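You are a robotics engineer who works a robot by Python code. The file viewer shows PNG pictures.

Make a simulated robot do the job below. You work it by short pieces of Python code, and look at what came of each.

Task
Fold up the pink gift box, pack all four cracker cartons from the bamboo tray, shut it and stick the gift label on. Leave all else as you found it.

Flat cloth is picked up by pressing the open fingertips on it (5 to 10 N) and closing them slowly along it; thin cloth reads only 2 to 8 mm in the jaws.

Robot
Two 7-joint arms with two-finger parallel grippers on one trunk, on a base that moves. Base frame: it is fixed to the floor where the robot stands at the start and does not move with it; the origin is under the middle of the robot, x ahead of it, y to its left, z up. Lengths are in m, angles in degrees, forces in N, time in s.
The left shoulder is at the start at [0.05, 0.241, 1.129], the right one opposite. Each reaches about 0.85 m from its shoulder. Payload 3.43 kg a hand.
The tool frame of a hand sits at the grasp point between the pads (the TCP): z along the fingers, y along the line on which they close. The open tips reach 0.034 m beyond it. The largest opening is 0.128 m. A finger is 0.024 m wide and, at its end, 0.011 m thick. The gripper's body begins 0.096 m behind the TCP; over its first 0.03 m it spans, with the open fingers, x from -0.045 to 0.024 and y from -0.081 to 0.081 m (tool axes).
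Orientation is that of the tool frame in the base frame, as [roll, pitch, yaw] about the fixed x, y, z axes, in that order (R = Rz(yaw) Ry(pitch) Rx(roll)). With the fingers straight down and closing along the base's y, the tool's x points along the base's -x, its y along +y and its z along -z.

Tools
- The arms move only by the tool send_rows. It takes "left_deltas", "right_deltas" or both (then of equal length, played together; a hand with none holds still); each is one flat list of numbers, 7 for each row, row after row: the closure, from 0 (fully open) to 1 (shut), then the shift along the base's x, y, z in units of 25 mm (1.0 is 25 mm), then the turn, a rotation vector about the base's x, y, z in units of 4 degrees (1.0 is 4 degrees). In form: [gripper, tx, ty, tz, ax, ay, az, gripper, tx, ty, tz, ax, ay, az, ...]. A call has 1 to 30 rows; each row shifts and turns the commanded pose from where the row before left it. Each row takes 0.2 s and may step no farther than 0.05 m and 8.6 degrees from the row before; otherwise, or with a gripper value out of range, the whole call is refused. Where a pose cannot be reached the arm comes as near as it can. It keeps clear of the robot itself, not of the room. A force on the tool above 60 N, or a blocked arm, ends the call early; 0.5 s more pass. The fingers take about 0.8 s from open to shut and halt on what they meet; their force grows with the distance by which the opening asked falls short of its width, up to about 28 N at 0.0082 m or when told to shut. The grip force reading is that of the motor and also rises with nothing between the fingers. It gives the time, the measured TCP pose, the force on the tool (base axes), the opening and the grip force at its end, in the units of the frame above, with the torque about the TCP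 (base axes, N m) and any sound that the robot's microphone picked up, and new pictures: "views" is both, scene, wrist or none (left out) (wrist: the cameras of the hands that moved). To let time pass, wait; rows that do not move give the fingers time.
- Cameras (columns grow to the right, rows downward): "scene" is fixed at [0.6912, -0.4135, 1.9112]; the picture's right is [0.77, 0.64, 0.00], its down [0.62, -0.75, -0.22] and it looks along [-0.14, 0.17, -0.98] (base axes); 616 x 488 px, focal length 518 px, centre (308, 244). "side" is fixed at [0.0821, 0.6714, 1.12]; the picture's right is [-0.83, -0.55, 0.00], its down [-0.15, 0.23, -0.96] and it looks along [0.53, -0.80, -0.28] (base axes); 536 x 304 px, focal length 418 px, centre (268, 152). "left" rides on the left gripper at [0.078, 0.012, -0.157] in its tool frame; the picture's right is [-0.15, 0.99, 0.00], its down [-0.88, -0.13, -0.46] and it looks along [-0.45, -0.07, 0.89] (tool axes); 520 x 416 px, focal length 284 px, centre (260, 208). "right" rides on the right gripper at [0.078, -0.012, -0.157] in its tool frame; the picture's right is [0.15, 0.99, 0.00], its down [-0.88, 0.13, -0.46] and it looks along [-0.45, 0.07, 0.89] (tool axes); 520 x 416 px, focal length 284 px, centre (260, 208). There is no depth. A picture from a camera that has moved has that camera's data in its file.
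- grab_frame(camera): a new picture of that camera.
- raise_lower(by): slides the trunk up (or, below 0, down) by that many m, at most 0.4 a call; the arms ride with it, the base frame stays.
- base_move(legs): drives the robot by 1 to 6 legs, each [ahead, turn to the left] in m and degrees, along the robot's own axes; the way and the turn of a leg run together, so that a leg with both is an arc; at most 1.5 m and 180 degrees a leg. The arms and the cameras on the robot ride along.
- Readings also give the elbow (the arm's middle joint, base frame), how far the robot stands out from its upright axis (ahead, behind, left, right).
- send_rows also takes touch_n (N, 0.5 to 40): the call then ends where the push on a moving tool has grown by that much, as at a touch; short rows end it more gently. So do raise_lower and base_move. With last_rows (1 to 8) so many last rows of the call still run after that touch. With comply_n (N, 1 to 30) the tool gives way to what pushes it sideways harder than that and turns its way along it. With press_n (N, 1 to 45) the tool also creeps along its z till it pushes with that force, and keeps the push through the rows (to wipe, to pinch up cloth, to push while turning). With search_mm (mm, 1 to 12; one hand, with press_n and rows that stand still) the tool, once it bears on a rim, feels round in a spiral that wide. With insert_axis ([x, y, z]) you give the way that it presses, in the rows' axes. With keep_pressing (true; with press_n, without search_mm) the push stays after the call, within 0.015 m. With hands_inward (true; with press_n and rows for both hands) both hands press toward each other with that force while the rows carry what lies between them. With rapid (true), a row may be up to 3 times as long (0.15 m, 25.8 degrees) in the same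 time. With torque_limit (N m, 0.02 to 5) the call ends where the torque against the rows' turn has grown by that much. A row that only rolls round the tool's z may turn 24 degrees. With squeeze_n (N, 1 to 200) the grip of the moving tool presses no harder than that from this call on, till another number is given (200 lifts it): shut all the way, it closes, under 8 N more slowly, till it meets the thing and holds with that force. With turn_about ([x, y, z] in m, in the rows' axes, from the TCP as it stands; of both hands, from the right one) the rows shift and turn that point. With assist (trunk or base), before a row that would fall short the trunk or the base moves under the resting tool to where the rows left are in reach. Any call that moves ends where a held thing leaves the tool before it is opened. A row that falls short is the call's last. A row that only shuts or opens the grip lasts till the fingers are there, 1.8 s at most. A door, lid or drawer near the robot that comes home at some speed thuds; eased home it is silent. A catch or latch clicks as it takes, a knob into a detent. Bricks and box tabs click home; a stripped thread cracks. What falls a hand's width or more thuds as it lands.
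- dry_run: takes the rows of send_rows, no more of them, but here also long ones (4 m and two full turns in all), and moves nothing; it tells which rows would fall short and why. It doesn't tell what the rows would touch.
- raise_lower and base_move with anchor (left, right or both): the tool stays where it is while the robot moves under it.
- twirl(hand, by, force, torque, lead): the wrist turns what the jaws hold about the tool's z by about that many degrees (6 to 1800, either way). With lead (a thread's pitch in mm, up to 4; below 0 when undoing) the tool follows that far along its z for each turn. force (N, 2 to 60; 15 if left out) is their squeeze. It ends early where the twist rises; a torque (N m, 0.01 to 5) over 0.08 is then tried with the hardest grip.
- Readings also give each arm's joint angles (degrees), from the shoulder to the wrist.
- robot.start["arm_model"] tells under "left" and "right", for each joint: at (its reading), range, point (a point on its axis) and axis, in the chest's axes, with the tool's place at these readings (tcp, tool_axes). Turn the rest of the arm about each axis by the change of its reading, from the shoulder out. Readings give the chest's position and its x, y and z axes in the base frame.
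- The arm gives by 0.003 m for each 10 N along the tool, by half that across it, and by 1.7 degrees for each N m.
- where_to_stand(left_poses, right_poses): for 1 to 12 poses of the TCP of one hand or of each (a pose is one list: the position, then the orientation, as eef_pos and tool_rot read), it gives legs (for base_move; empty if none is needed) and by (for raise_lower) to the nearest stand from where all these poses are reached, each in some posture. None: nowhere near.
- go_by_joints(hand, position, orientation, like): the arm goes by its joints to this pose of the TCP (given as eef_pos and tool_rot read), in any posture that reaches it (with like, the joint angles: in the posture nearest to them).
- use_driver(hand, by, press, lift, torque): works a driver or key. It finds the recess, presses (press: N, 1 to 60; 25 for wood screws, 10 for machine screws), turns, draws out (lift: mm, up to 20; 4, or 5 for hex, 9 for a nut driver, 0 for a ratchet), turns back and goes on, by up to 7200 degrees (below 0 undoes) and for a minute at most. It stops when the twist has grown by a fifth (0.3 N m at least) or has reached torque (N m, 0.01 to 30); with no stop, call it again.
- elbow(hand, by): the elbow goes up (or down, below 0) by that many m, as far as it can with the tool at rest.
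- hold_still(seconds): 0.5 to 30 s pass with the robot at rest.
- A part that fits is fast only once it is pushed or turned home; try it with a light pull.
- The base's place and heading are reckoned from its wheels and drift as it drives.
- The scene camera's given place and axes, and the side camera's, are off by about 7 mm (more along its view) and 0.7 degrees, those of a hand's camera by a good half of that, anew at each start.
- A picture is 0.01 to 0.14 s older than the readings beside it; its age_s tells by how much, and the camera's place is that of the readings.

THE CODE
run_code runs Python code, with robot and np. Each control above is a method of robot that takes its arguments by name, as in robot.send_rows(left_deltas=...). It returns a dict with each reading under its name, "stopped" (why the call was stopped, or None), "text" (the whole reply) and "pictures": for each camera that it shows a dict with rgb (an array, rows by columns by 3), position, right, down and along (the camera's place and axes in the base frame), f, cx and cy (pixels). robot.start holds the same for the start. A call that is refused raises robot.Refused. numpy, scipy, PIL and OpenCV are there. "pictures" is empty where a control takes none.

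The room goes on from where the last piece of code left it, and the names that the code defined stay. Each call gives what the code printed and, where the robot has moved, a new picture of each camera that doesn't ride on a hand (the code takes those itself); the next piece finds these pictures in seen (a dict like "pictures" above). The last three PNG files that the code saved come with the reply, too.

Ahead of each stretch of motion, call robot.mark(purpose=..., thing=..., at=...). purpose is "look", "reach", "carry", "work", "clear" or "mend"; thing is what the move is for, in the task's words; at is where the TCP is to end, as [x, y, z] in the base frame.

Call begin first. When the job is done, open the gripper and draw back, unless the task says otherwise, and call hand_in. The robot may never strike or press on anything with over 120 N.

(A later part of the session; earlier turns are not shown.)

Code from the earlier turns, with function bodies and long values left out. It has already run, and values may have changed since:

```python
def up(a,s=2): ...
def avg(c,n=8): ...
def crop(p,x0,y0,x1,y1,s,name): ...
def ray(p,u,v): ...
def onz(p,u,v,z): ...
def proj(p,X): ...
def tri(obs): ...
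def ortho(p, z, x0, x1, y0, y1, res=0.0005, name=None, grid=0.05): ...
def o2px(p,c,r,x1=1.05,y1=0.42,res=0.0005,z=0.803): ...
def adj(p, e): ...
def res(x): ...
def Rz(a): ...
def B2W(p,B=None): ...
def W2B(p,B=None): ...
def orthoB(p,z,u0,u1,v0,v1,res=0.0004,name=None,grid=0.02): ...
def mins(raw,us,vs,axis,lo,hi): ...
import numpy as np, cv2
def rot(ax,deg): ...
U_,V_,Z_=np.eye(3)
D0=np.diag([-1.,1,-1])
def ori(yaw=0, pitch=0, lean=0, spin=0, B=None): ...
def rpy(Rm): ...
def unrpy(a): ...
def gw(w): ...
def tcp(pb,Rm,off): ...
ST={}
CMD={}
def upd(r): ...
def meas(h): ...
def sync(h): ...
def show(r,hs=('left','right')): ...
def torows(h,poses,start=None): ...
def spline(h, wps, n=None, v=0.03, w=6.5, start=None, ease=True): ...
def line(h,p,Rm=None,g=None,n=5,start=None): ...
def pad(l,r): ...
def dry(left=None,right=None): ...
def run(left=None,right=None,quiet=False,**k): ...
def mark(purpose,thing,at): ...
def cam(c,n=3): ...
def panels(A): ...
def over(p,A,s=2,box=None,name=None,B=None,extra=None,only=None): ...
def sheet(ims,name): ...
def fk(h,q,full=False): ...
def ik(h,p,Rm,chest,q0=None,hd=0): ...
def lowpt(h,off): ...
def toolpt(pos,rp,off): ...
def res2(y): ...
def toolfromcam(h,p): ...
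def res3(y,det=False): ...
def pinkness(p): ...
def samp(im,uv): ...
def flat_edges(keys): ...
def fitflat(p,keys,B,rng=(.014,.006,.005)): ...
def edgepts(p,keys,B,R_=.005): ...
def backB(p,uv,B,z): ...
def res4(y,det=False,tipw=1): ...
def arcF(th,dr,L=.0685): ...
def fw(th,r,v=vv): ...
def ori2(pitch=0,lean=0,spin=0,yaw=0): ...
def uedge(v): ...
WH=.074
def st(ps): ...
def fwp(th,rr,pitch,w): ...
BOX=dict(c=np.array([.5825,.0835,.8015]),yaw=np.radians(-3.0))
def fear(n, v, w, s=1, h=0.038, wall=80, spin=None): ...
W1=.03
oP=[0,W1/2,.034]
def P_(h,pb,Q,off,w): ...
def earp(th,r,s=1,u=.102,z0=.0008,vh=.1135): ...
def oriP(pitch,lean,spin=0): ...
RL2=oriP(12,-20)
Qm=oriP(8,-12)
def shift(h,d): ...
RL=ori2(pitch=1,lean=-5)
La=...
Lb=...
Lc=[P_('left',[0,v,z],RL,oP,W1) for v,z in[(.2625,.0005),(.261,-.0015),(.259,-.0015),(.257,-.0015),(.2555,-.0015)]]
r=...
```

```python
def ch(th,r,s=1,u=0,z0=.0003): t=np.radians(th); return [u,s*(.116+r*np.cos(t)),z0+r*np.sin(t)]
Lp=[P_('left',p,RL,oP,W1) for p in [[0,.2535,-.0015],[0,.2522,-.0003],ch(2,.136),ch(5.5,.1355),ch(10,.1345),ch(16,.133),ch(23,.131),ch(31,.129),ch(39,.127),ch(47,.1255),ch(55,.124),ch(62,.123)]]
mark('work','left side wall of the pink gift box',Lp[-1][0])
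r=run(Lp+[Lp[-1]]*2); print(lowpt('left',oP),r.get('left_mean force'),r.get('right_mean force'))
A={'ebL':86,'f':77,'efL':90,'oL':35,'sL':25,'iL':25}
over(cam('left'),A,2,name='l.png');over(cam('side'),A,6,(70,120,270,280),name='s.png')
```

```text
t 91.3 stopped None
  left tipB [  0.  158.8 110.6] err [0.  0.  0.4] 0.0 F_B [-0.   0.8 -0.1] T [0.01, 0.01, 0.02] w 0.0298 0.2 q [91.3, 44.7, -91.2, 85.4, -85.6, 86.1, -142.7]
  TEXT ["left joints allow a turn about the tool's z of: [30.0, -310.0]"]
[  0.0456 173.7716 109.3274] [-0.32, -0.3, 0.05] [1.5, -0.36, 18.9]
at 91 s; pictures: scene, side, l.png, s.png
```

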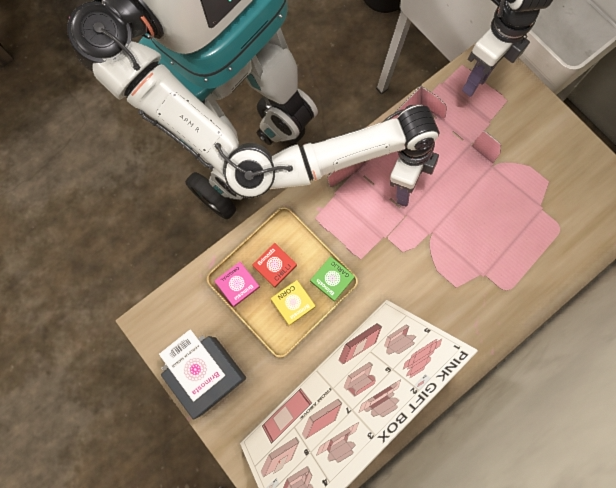

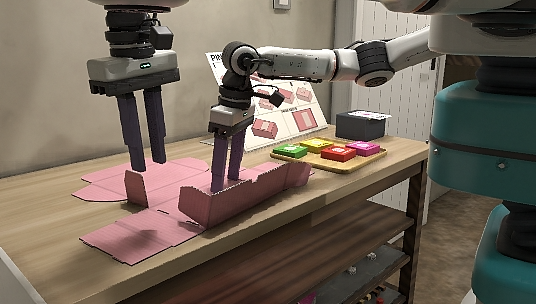

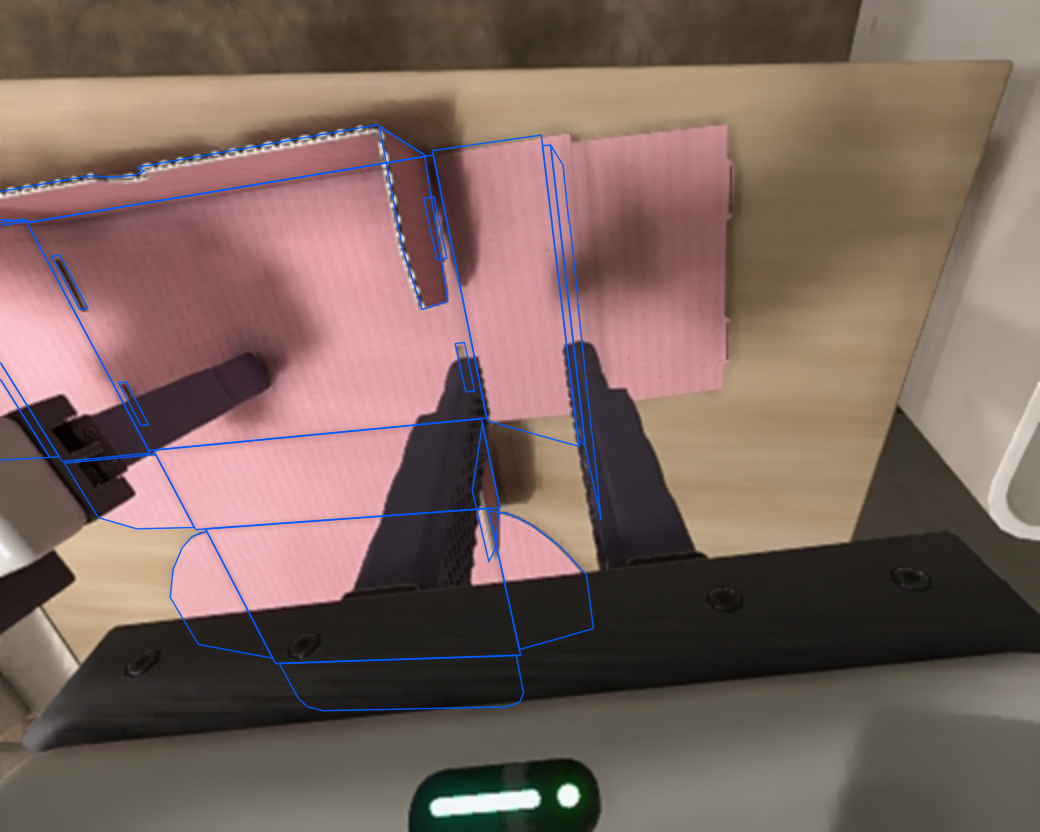

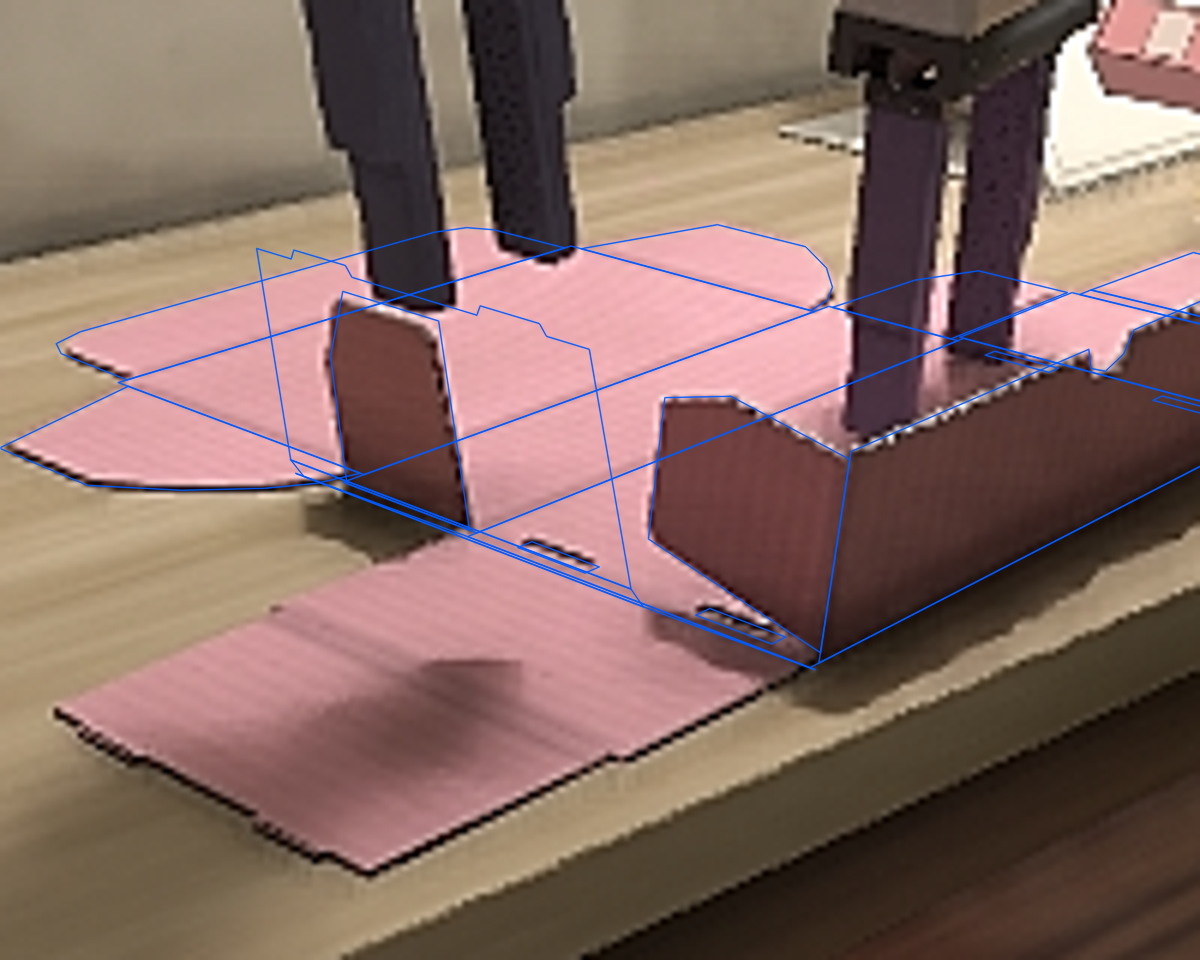

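```python
Bs=fitflat(cam('scene'),['t','dL','dR','ebR','iR','iL'],BOX); Bl=fitflat(cam('left'),['dL','iL','oL'],BOX)
def oriY(pitch,lean,yaw=0): return Rz(BOX['yaw'])@rot(Z_,yaw)@rot(V_,-pitch)@rot(U_,lean)@D0
oC=[-.012,W1/2,.034]; Q0=oriY(-1,-5,-2); print((Q0.T@Rz(BOX['yaw'])).T@np.array([-.024,0,0]))
uc=.016
La=spline('left',[P_('left',[uc,.245,.06],Q0,oC,W1),P_('left',[uc,.263,.012],Q0,oC,W1),P_('left',[uc,.2625,.002],Q0,oC,W1)],v=.028)
Lc=[P_('left',[uc,v,z],Q0,oC,W1) for v,z in[(.261,-.0008),(.259,-.0012),(.257,-.0012),(.2555,-.0012),(.2547,-.0008),(.2545,.001),(.2545,.004),(.2545,.008),(.2544,.012),(.2542,.015)]]
r=dry(La+Lc)
if 'short' not in r['text']:
    mark('mend','left side wall of the pink gift box',Lc[-1][0]); r=run(La+Lc+[Lc[-1]]*3); print(lowpt('left',oC),r.get('left_mean force'),r.get('right_mean force'))
    A={'ebL':86,'f':77,'efL':90,'oL':4,'sL':2,'iL':2}
    over(cam('left'),A,2,name='l.png');over(cam('side'),None,8,(70,170,220,280),name='s.png')
```

```text
fit n 183 med res mm 0.23 [0.5825 0.0827 0.8015] -2.97
fit n 53 med res mm 0.27 [0.5837 0.0829 0.8015] -3.13
[ 0.024  -0.0008 -0.0004]
DRY every row is in reach
t 95.6 stopped None
  left tipB [  5.  239.9  15.6] err [ 1.4 -0.1 -0.9] 0.3 F_B [-0.2 -0.1 -0.1] T [0.0, -0.02, 0.04] w 0.0298 0.1 q [82.5, 47.8, -94.5, 74.0, -87.1, 78.2, -159.5]
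  TEXT ["left joints allow a turn about the tool's z of: [10.0, -330.0]"]
[ 17.4741 254.3828  14.2011] [-0.09, 0.2, -0.18] [1.73, -0.08, 18.72]
at 96 s; pictures: scene, side, l.png, s.png
```

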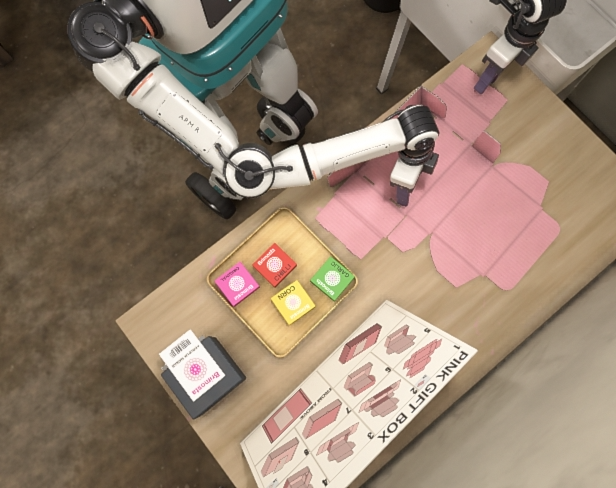

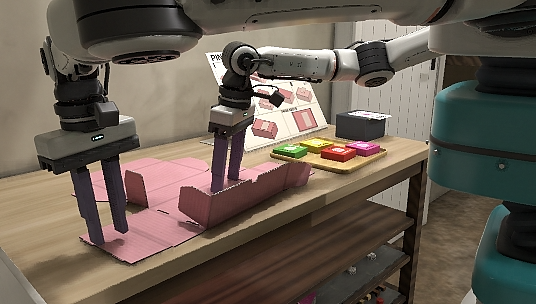

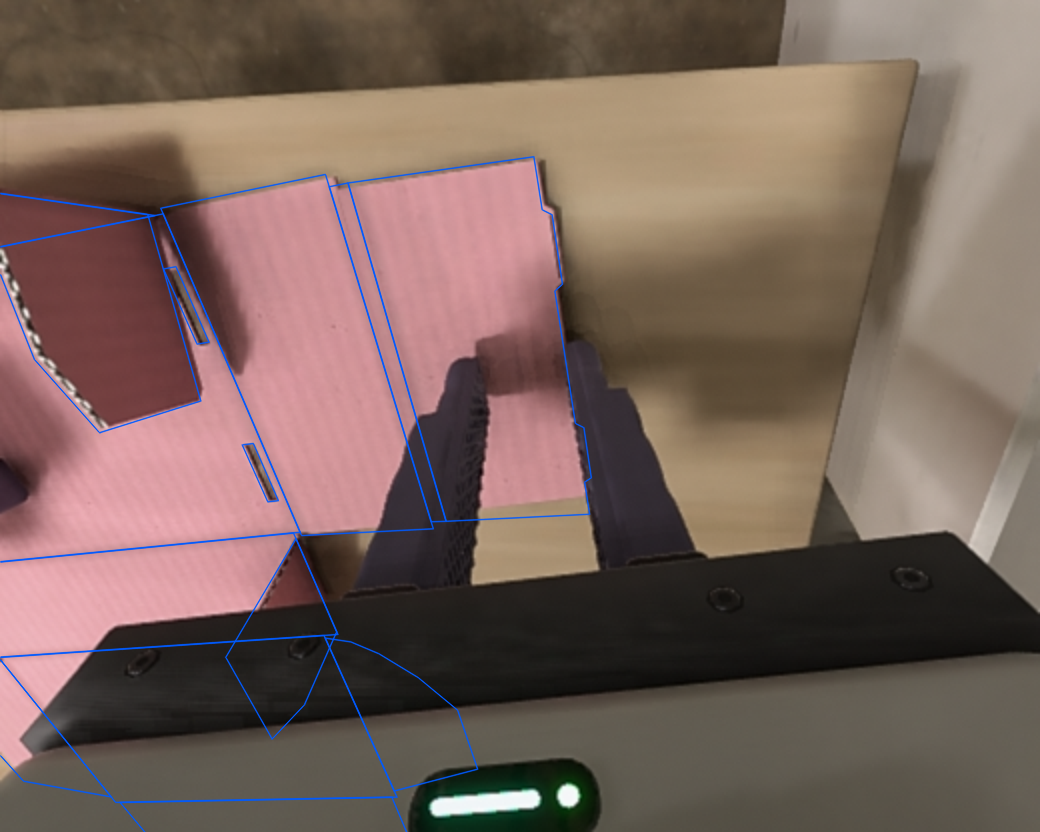

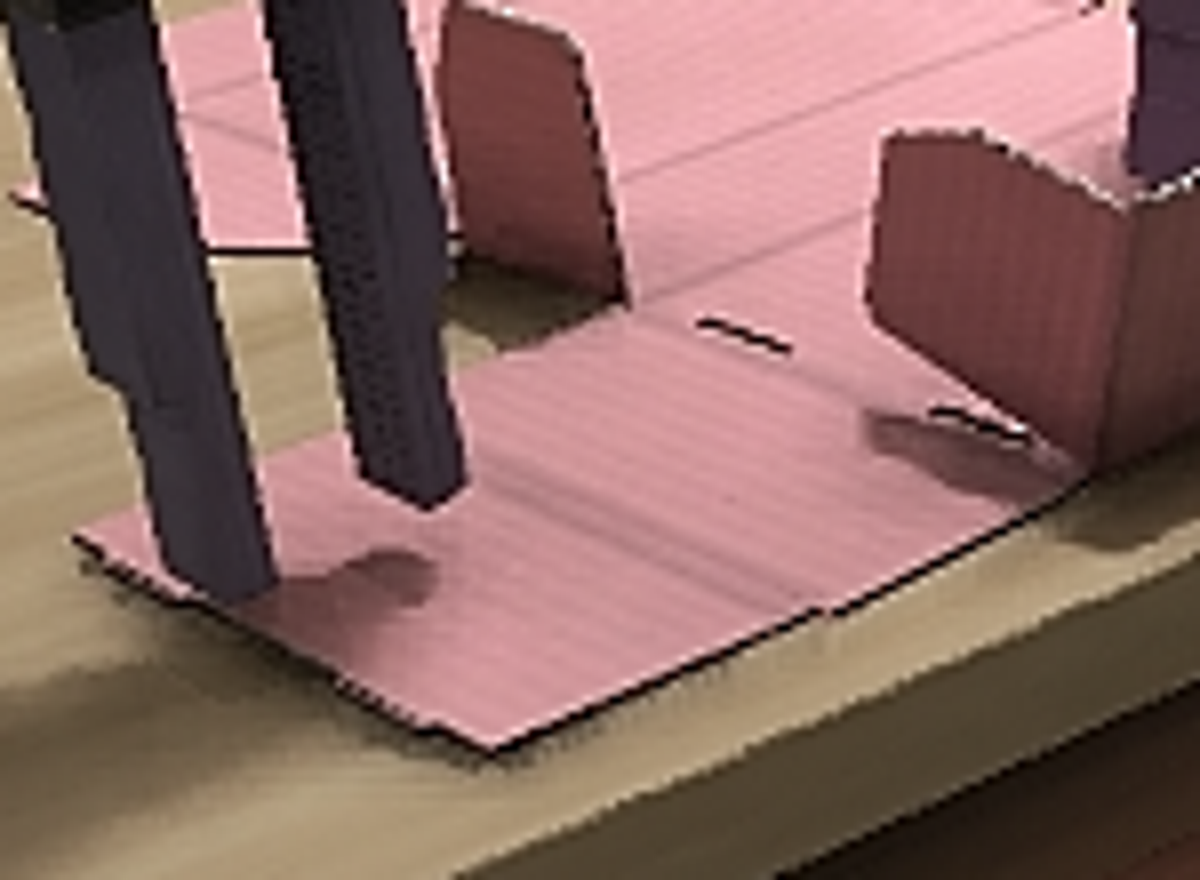

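```python
Q1=oriY(0,-7,0)
Lp=spline('left',[P_('left',[0,.2615,.009],Q1,oP,W1),P_('left',[0,.2615,.0008],Q1,oP,W1)],v=.006)+[P_('left',[0,v,.0005],Q1,oP,W1) for v in(.2595,.2575,.256,.2552)]
mark('mend','left side wall of the pink gift box',Lp[-1][0]); r=run(Lp+[Lp[-1]]*5); print(lowpt('left',oP),r.get('left_mean force'),r.get('right_mean force'))
over(cam('left'),None,6,(210,110,350,260),name='l.png');over(cam('side'),None,8,(70,170,220,280),name='s.png')
```

```text
t 98.5 stopped None
  left tipB [  1.2 240.7   3.4] err [1.1 0.4 1. ] 0.2 F_B [0.  0.  1.2] T [0.0, 0.04, 0.02] w 0.0299 0.5 q [80.2, 49.8, -93.9, 75.1, -86.7, 74.7, -159.0]
  TEXT ["left joints allow a turn about the tool's z of: [10.0, -330.0]"]
[  1.2277 255.6368   1.5256] [-0.22, 0.06, -0.15] [1.8, -0.55, 18.36]
at 99 s; pictures: scene, side, l.png, s.png
```

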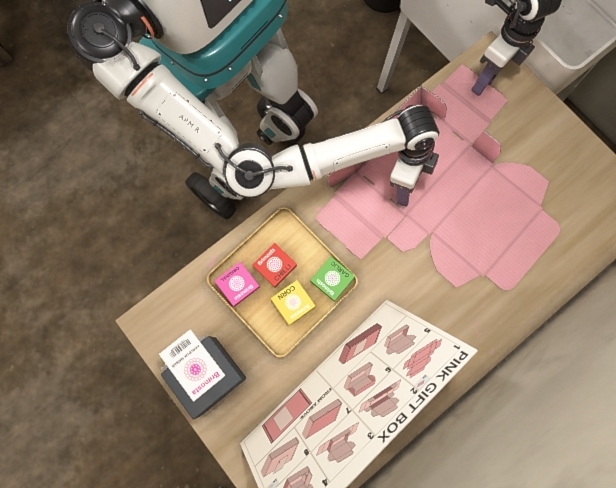

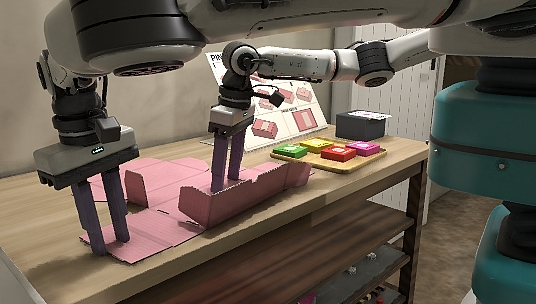

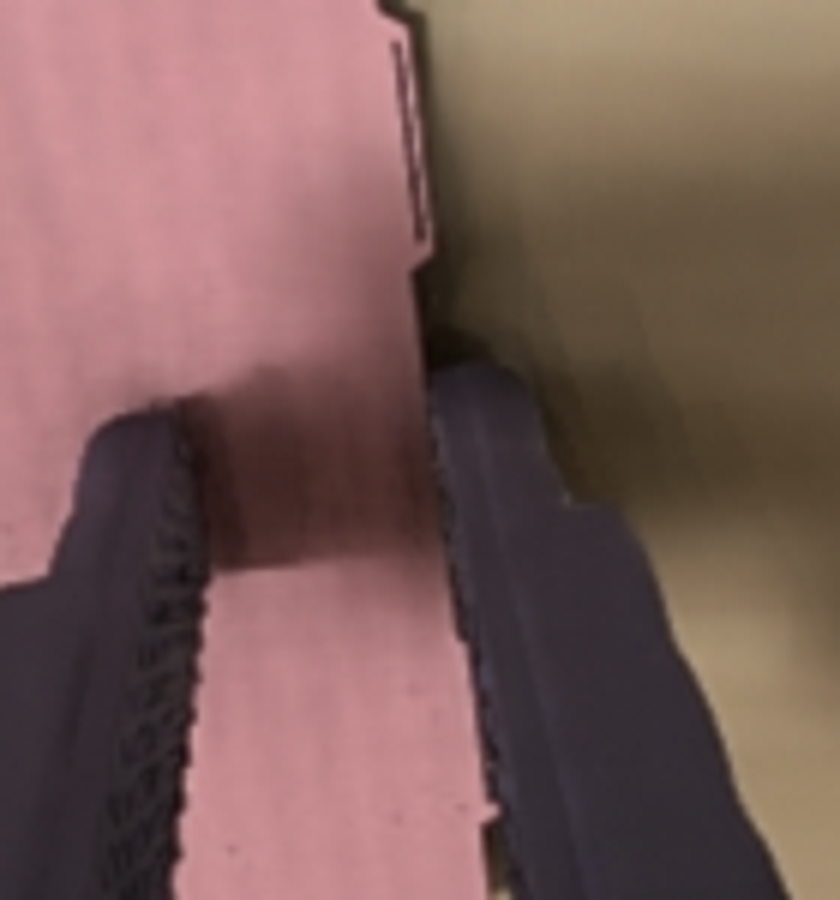

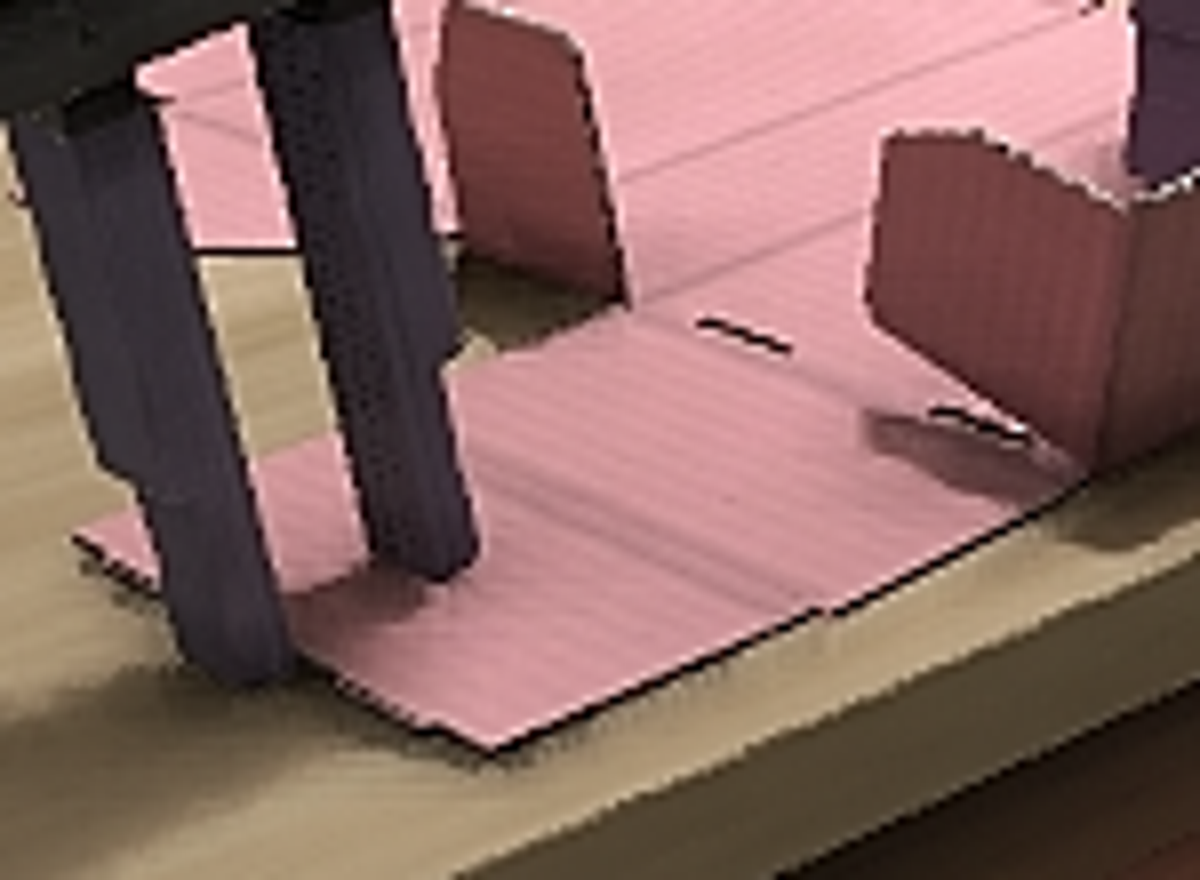

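```python
Lp=[P_('left',[0,v,.0002],Q1,oP,W1) for v in(.2542,.2530)]
r=run(Lp+[Lp[-1]]*4); print(lowpt('left',oP),r.get('left_mean force'),r.get('right_mean force'))
```

```text
t 99.8 stopped None
  left tipB [  0.6 240.    1. ] err [ 0.5  1.7 -1. ] 0.5 F_B [-0.2  2.6  0.6] T [0.12, -0.02, 0.03] w 0.0302 1.6 q [80.2, 49.8, -93.9, 75.4, -87.0, 74.7, -158.5]
  TEXT ["left joints allow a turn about the tool's z of: [10.0, -330.0]"]
[  0.657  254.887   -0.7174] [0.87, 3.18, 0.11] [1.06, -0.72, 18.66]
at 100 s; pictures: scene, side
```

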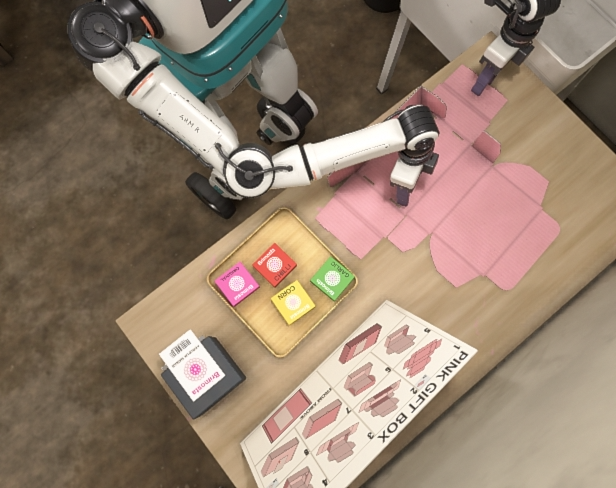

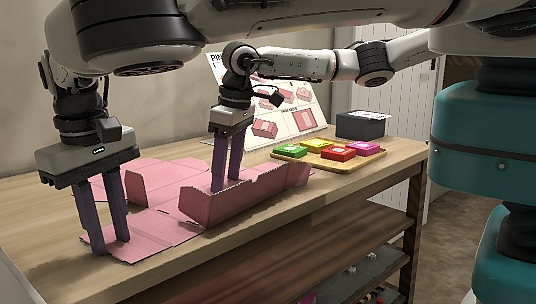

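```python
def ch(th,r,s=1,u=0,z0=.0002,vh=.114): t=np.radians(th); return [u,s*(vh+r*np.cos(t)),z0+r*np.sin(t)]
PL=[(1,.1385,7),(3.5,.138,8),(7,.1372,11),(11,.136,15),(15.5,.1345,20),(20,.1325,25),(25,.130,30),(30,.1265,33),(36,.122,35),(42,.117,35),(49,.113,35),(56,.110,33),(62,.108,30),(66,.108,28)]
Lp=[P_('left',ch(a,rr),oriY(0,-l),oP,W1) for a,rr,l in PL]
r=dry(Lp)
if 'short' not in r['text']:
    mark('work','left side wall of the pink gift box',Lp[-1][0]); r=run(Lp+[Lp[-1]]*2); print(lowpt('left',oP),r.get('left_mean force'),r.get('right_mean force'))
    A={'ebL':86,'f':77,'efL':90,'oL':60,'sL':6,'iL':6}
    over(cam('left'),A,2,name='l.png');over(cam('side'),A,6,(70,120,270,280),name='s.png')
```

```text
DRY every row is in reach
t 103.2 stopped None
  left tipB [  0.8 145.4 105. ] err [ 0.7  0.5 -0.8] 0.5 F_B [-0.6  1.1  0.4] T [0.03, 0.03, -0.01] w 0.0299 0.2 q [60.4, 45.1, -47.8, 78.9, -88.8, 93.9, -156.1]
  TEXT ["left joints allow a turn about the tool's z of: [10.0, -330.0]"]
[  0.9211 158.6316  98.0249] [-0.51, 1.25, 0.49] [0.66, -0.97, 18.32]
at 103 s; pictures: scene, side, l.png, s.png
```

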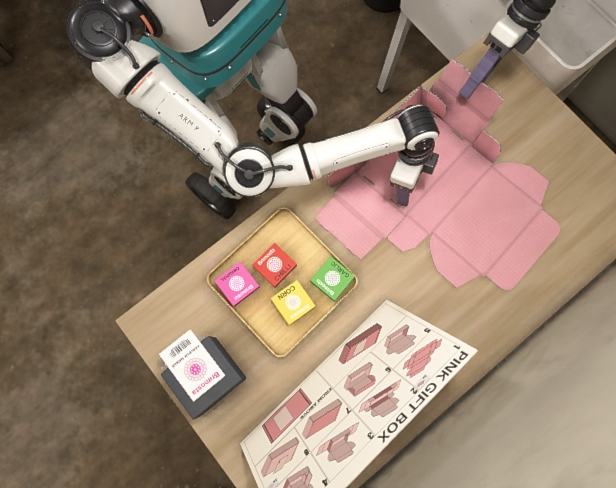

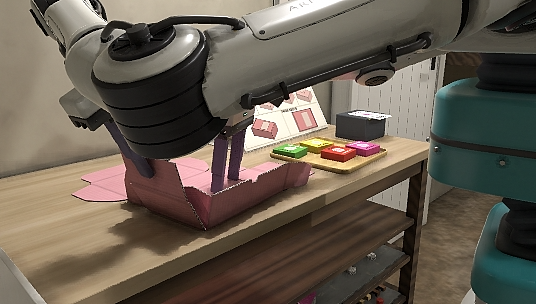

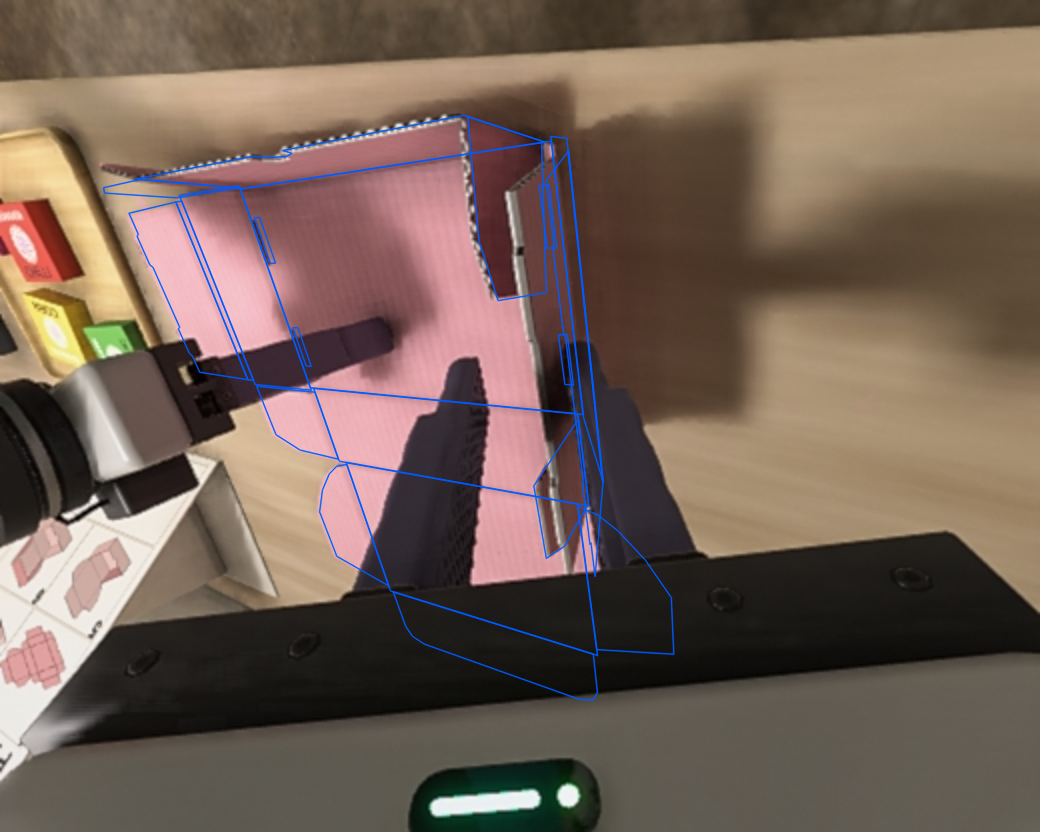

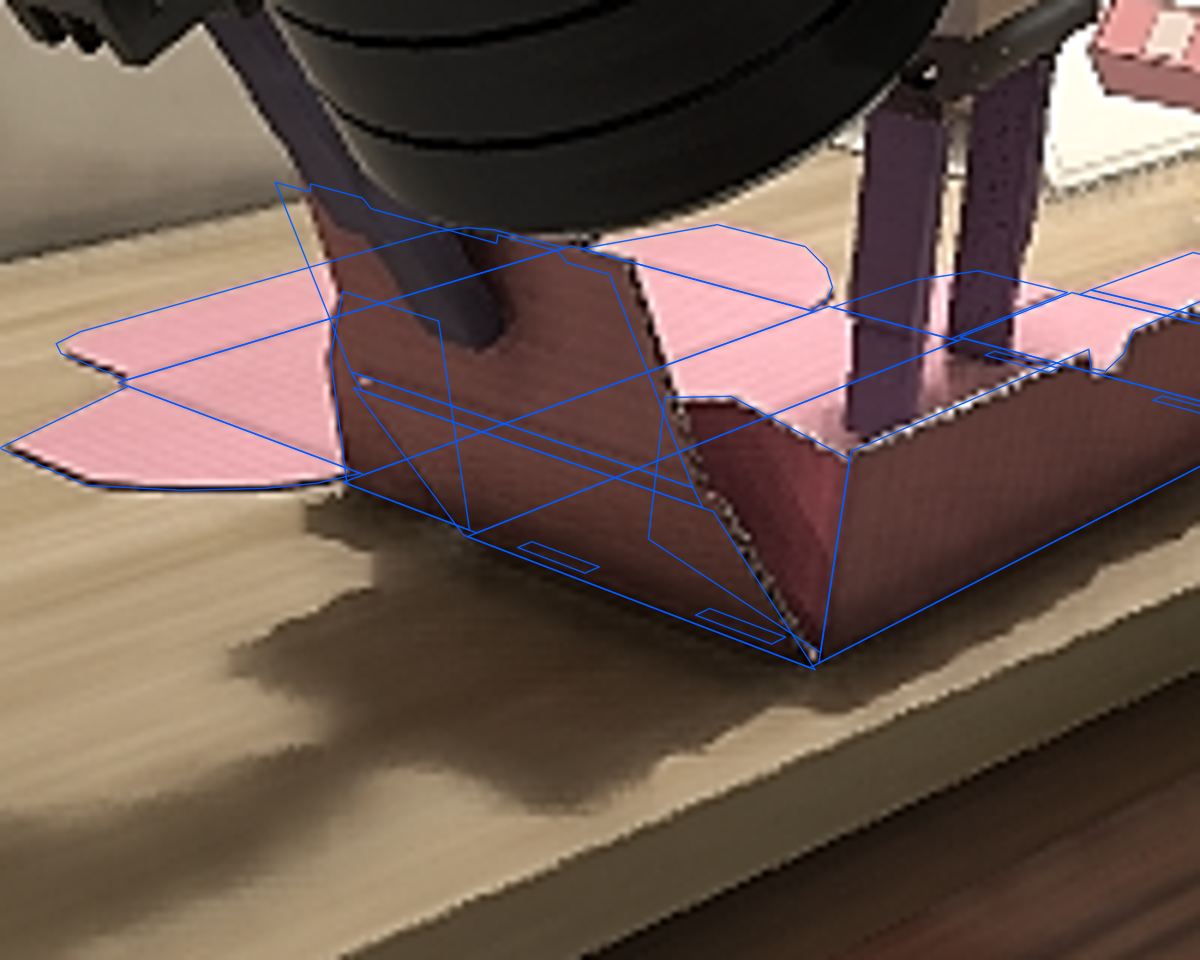

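```python
print(ST['left_elbow'],ST['right_elbow'])
BOX=dict(c=np.array([.5830,.0828,.8015]),yaw=np.radians(-3.05))
La=spline('left',[P_('left',ch(52,.122),oriY(2,-27),oP,W1),P_('left',ch(41,.141),oriY(5,-24),oP,W1),P_('left',[-.005,.226,.108],oriY(9,-19),oP,W1)],v=.02)
LH=ori(yaw=-30,pitch=35); oLH=[.012,0,.034]
Qm=ori(yaw=-14,pitch=22,lean=-9)
Lb=spline('left',[P_('left',[-.005,.16,.112],Qm,oLH,.05),P_('left',[.012,.06,.075],LH,oLH,WH),P_('left',[.019,.046,.008],LH,oLH,WH)],v=.024,start=La[-1])
oPR=[0,-W1/2,.034]; RR=oriY(2,5)
pm,Rm_=meas('right')
Rb=spline('right',[(pm+[0,0,.008],CMD['right'][1],gw(WH)),P_('right',[.075,-.15,.035],oriY(4,3,6),oPR,.045),P_('right',[.102,-.189,.015],RR,oPR,W1),P_('right',[.102,-.189,.005],RR,oPR,W1)],v=.026)
print(len(La),len(Lb),len(Rb))
r=dry(La+Lb,[CMD['right']]*len(La)+Rb)
if 'short' not in r['text']:
    mark('clear','left side wall of the pink gift box',La[-1][0]); r=run(La,quiet=True)
    mark('reach','floor and back right ear of the pink gift box',Lb[-1][0]); r=run(Lb+[Lb[-1]]*2,Rb); print(lowpt('left',oLH),lowpt('right',oPR),ST['left_elbow'])
    Bs=fitflat(cam('scene'),['t','dL','dR','ebR','iR'],BOX); b=cam('right'); Br=fitflat(b,['dR','ebR','iR','oR'],BOX)
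    A={'ebL':86,'f':77,'efL':90,'oL':24,'efR':-13}
    over(b,A,2,name='r.png');over(cam('side'),A,6,(70,120,270,280),name='s.png')
```

```text
[0.321, 0.4507, 1.0779] [0.4007, -0.2269, 1.0563]
6 14 9
DRY every row is in reach
t 108.7 stopped None
  left tipB [27.4 42.5 14.9] err [-0.   1.4  0.1] 0.1 F_B [-0.2  0.3  0.8] T [-0.03, 0.01, -0.04] w 0.0739 0.1 q [47.1, 43.1, -61.5, 106.8, -133.3, 62.6, -155.9]
  right tipB [ 100.5 -174.7    5.2] err [-1.4 -0.7 -1.2] 0.3 F_B [1.3 0.9 0.1] T [0.02, -0.01, -0.01] w 0.0302 0.2 q [68.3, 9.6, -62.5, 49.6, -118.4, 88.2, -143.0]
  TEXT ["left joints allow a turn about the tool's z of: [70.0, -360.0]", "right joints allow a turn about the tool's z of: [330.0, -30.0]"]
[18.8846 47.4731  8.0491] [ 100.495  -189.6208    3.7978] [0.2939, 0.4396, 1.0221]
fit n 111 med res mm 0.24 [0.5819 0.0821 0.8015] -2.84
fit n 20 med res mm 0.15 [0.5813 0.0817 0.8015] -2.6
at 109 s; pictures: scene, side, r.png, s.png
```

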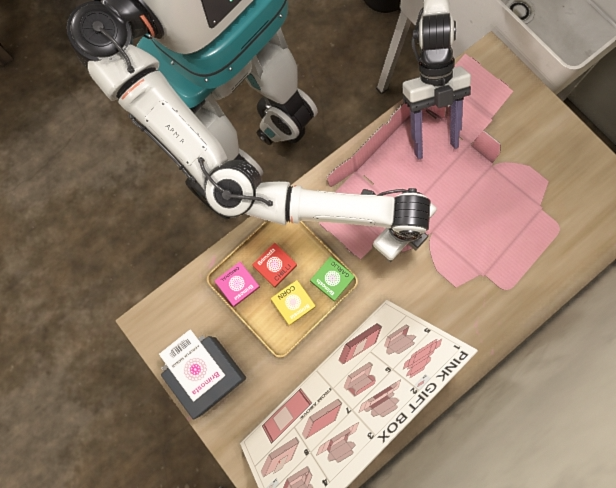

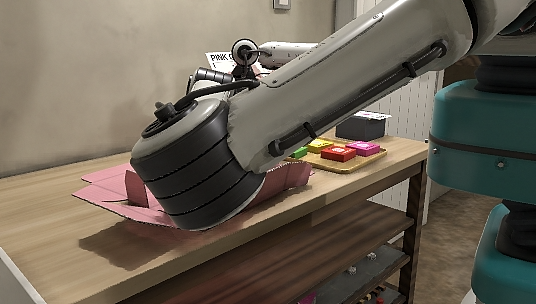

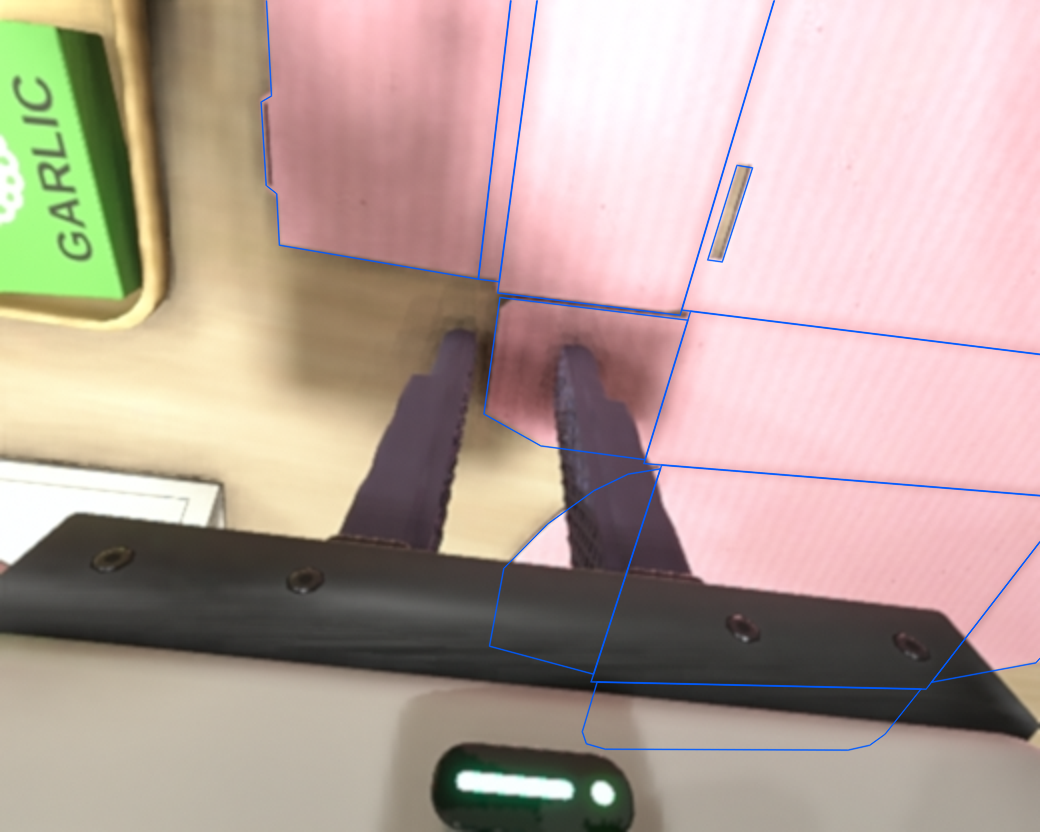

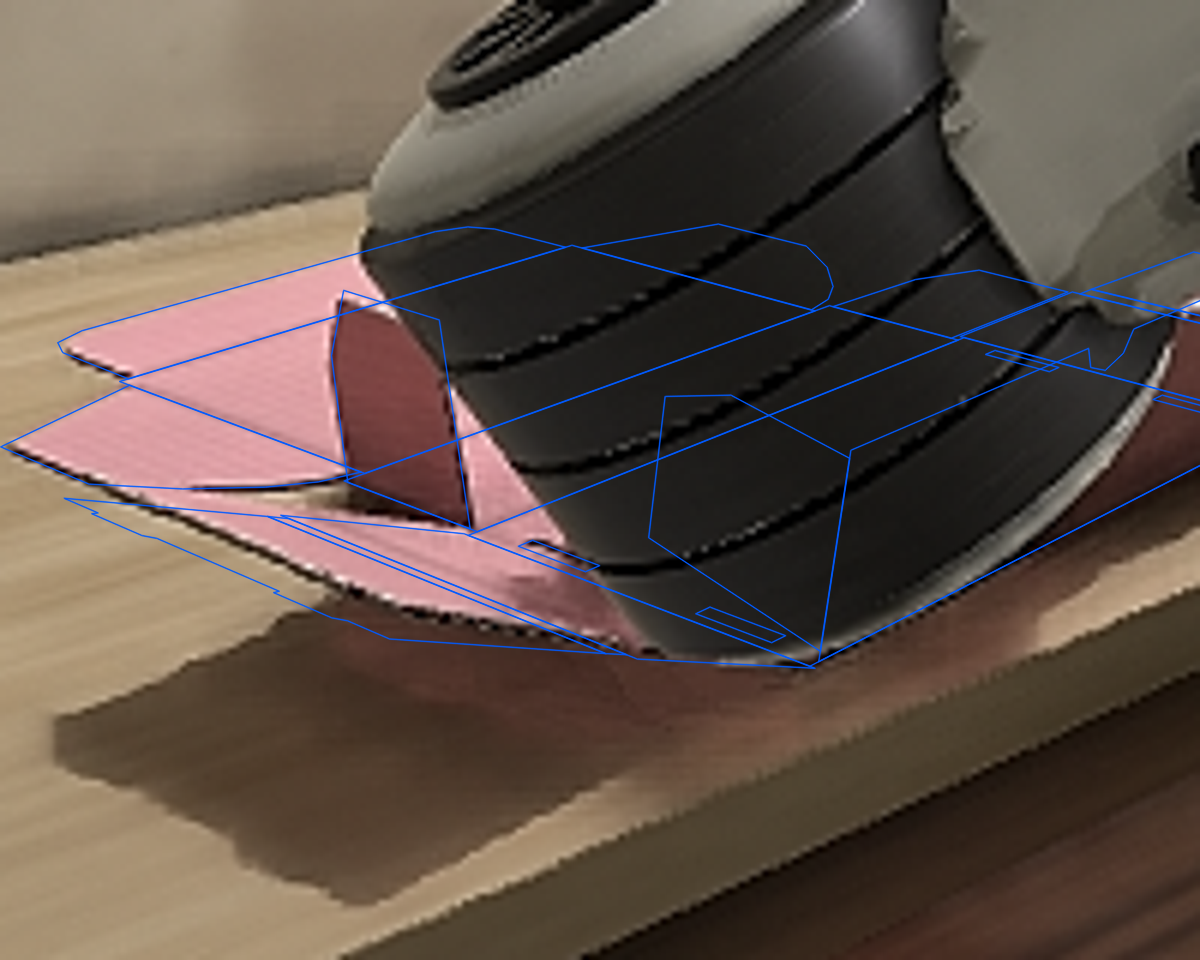

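```python
shift('right',[-1.3,-.3,0])
ph=tcp([.018,.047,-.011],LH,oLH)
Rp=[P_('right',[.102,v,z],RR,oPR,W1) for v,z in[(-.189,.004),(-.189,.003),(-.1885,.002),(-.188,.001),(-.1875,0),(-.187,-.0008),(-.185,-.001),(-.183,-.001),(-.1815,-.001),(-.1805,-.001)]]
mark('work','back right ear of the pink gift box',Rp[-1][0])
r=run(line('left',ph,n=6),Rp+[Rp[-1]]*4); print(lowpt('right',oPR),r.get('left_mean force'),r.get('right_mean force'))
over(cam('right'),None,6,(190,110,330,260),name='r.png')
```

```text
t 111.6 stopped None
  left tipB [27.2 42.9  8.3] err [ 0.3  0.9 12.1] 0.9 F_B [-4.2  2.2 18. ] T [-0.1, 0.08, -0.01] w 0.0738 0.1 q [45.9, 43.5, -61.8, 106.4, -134.3, 60.4, -156.0]
  right tipB [  99.4 -167.3    1.3] err [-2.6 -1.5  1. ] 0.3 F_B [-0.5 -3.6  3.3] T [-0.13, 0.05, -0.01] w 0.0309 1.8 q [68.6, 7.7, -63.1, 46.9, -118.8, 87.3, -143.3]
  TEXT ["left joints allow a turn about the tool's z of: [80.0, -360.0]", "right joints allow a turn about the tool's z of: [330.0, -30.0]"]
[  99.3835 -182.2145    0.0814] [-3.65, 2.72, 18.45] [-0.71, -2.99, 2.67]
at 112 s; pictures: scene, side, r.png
```

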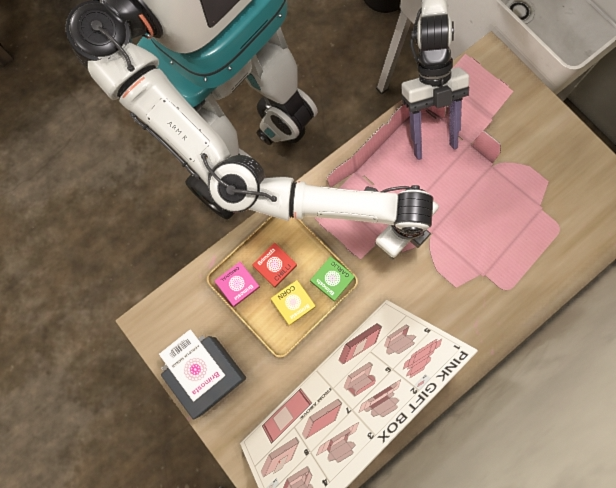

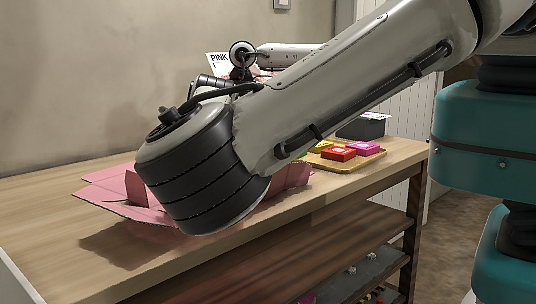

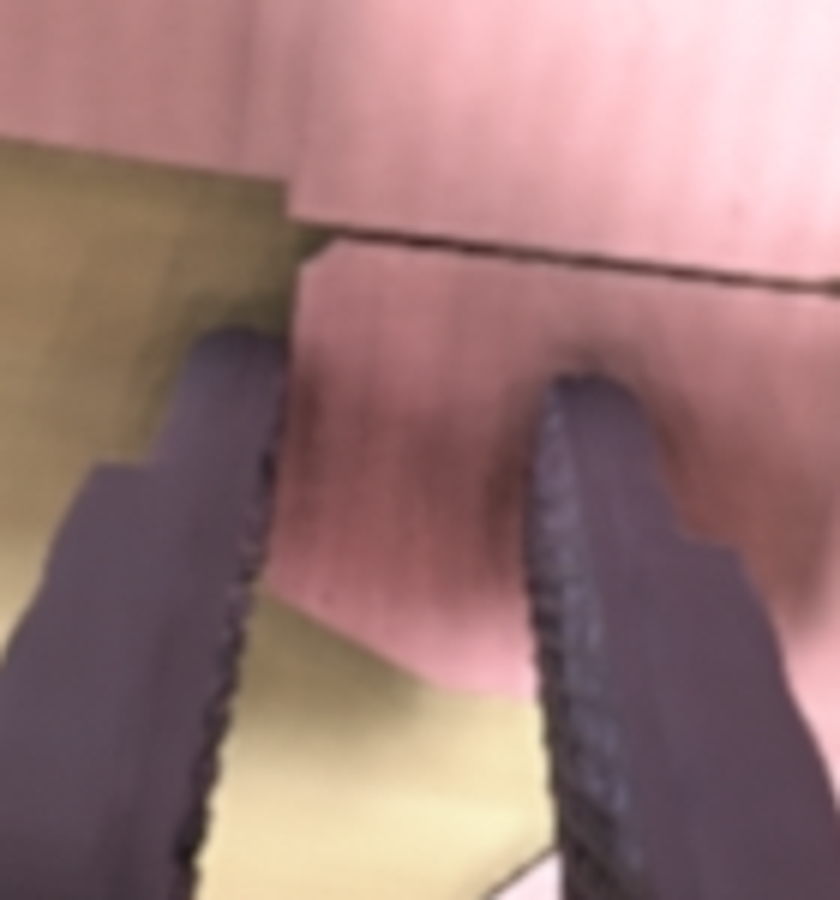

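```python
eR=lambda a,rr,z0=.0003: earp(a,rr,s=-1,vh=.1117,z0=z0)
Rp=[P_('right',p,RR,oPR,W1) for p in [[.102,-.1793,-.001],[.102,-.179,.0003],eR(4,.0673),eR(10,.0672),eR(18,.0672),eR(27,.0672),eR(36,.0672),eR(43,.0672)]]
mark('work','back right ear of the pink gift box',Rp[-1][0])
r=run(right=Rp+[Rp[-1]]*2); print(lowpt('right',oPR),r.get('left_mean force'),r.get('right_mean force'))
over(cam('right'),{'ebR':12,'f':77},2,name='r.png')
```

```text
t 113.7 stopped None
  right tipB [  99.1 -148.6   47.2] err [-2.9 -2.4 -0.2] 0.4 F_B [ 0.9 -5.1  3. ] T [-0.22, 0.05, 0.03] w 0.031 2.0 q [73.1, 5.8, -62.8, 47.4, -117.2, 91.9, -140.9]
  TEXT ["right joints allow a turn about the tool's z of: [320.0, -30.0]"]
[  99.0868 -163.565    46.0026] [-3.85, 2.94, 18.19] [-0.04, -4.72, 3.23]
at 114 s; pictures: scene, side, r.png
```

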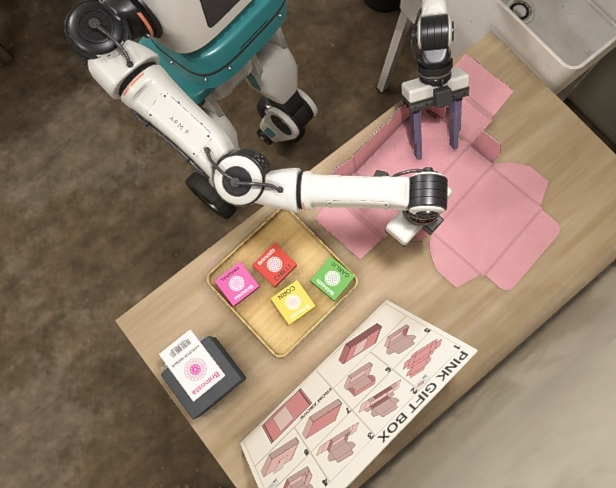

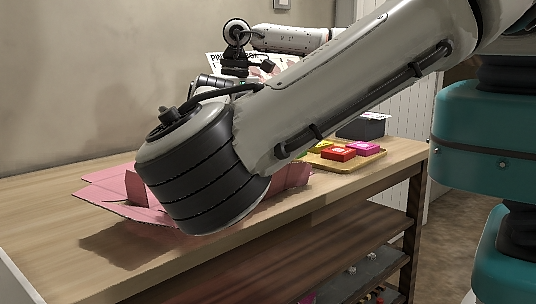

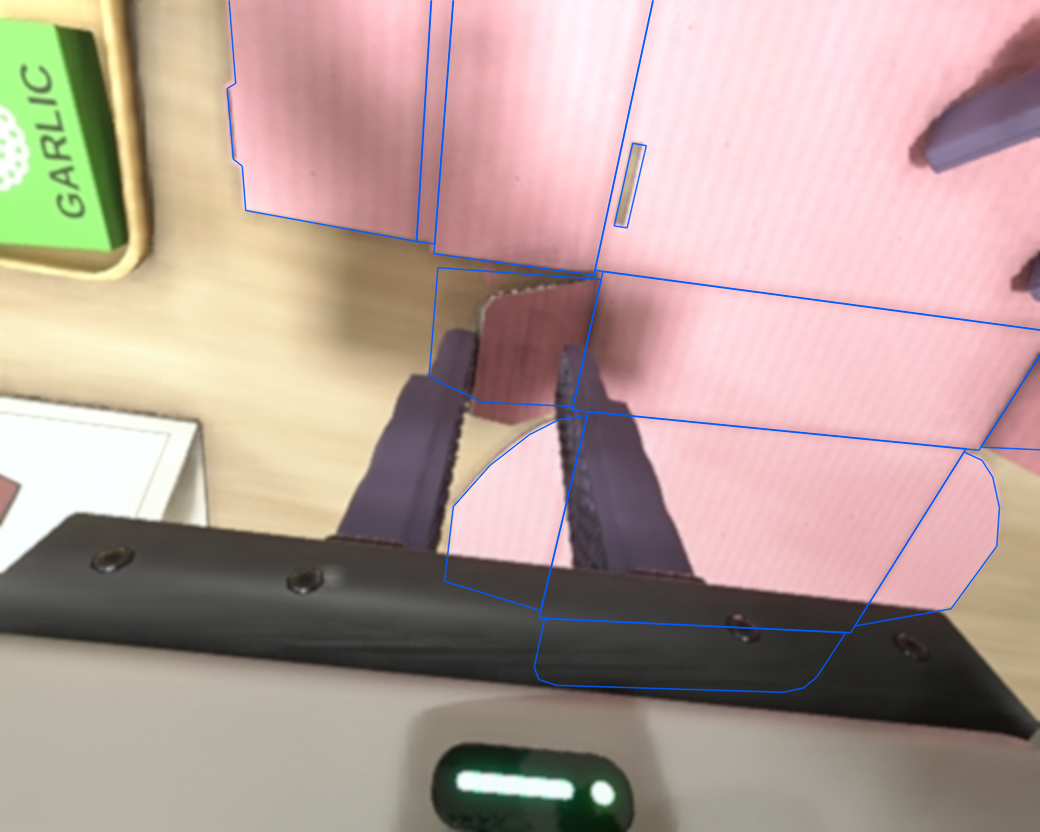

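```python
Rp=[P_('right',p,RR,oPR,W1) for p in [eR(50,.0668),eR(56,.066),eR(61,.065)]]
mark('work','back right ear of the pink gift box',Rp[-1][0])
r=run(right=Rp+[Rp[-1]]*2); print(lowpt('right',oPR),r.get('left_mean force'),r.get('right_mean force'))
over(cam('right'),{'ebR':61,'f':77},2,name='r.png')
```

```text
t 114.8 stopped None
  right tipB [ 101.4 -130.1   61.6] err [-0.6 -1.5  3.2] 0.5 F_B [-0.  -4.9  6.9] T [-0.26, 0.11, 0.03] w 0.0309 2.4 q [75.1, 2.8, -62.9, 44.6, -116.9, 92.5, -140.4]
  TEXT ["right joints allow a turn about the tool's z of: [320.0, -30.0]"]
[ 101.4403 -145.0415   60.4493] [-3.07, 2.81, 17.43] [-0.87, -5.09, 7.82]
at 115 s; pictures: scene, side, r.png
```

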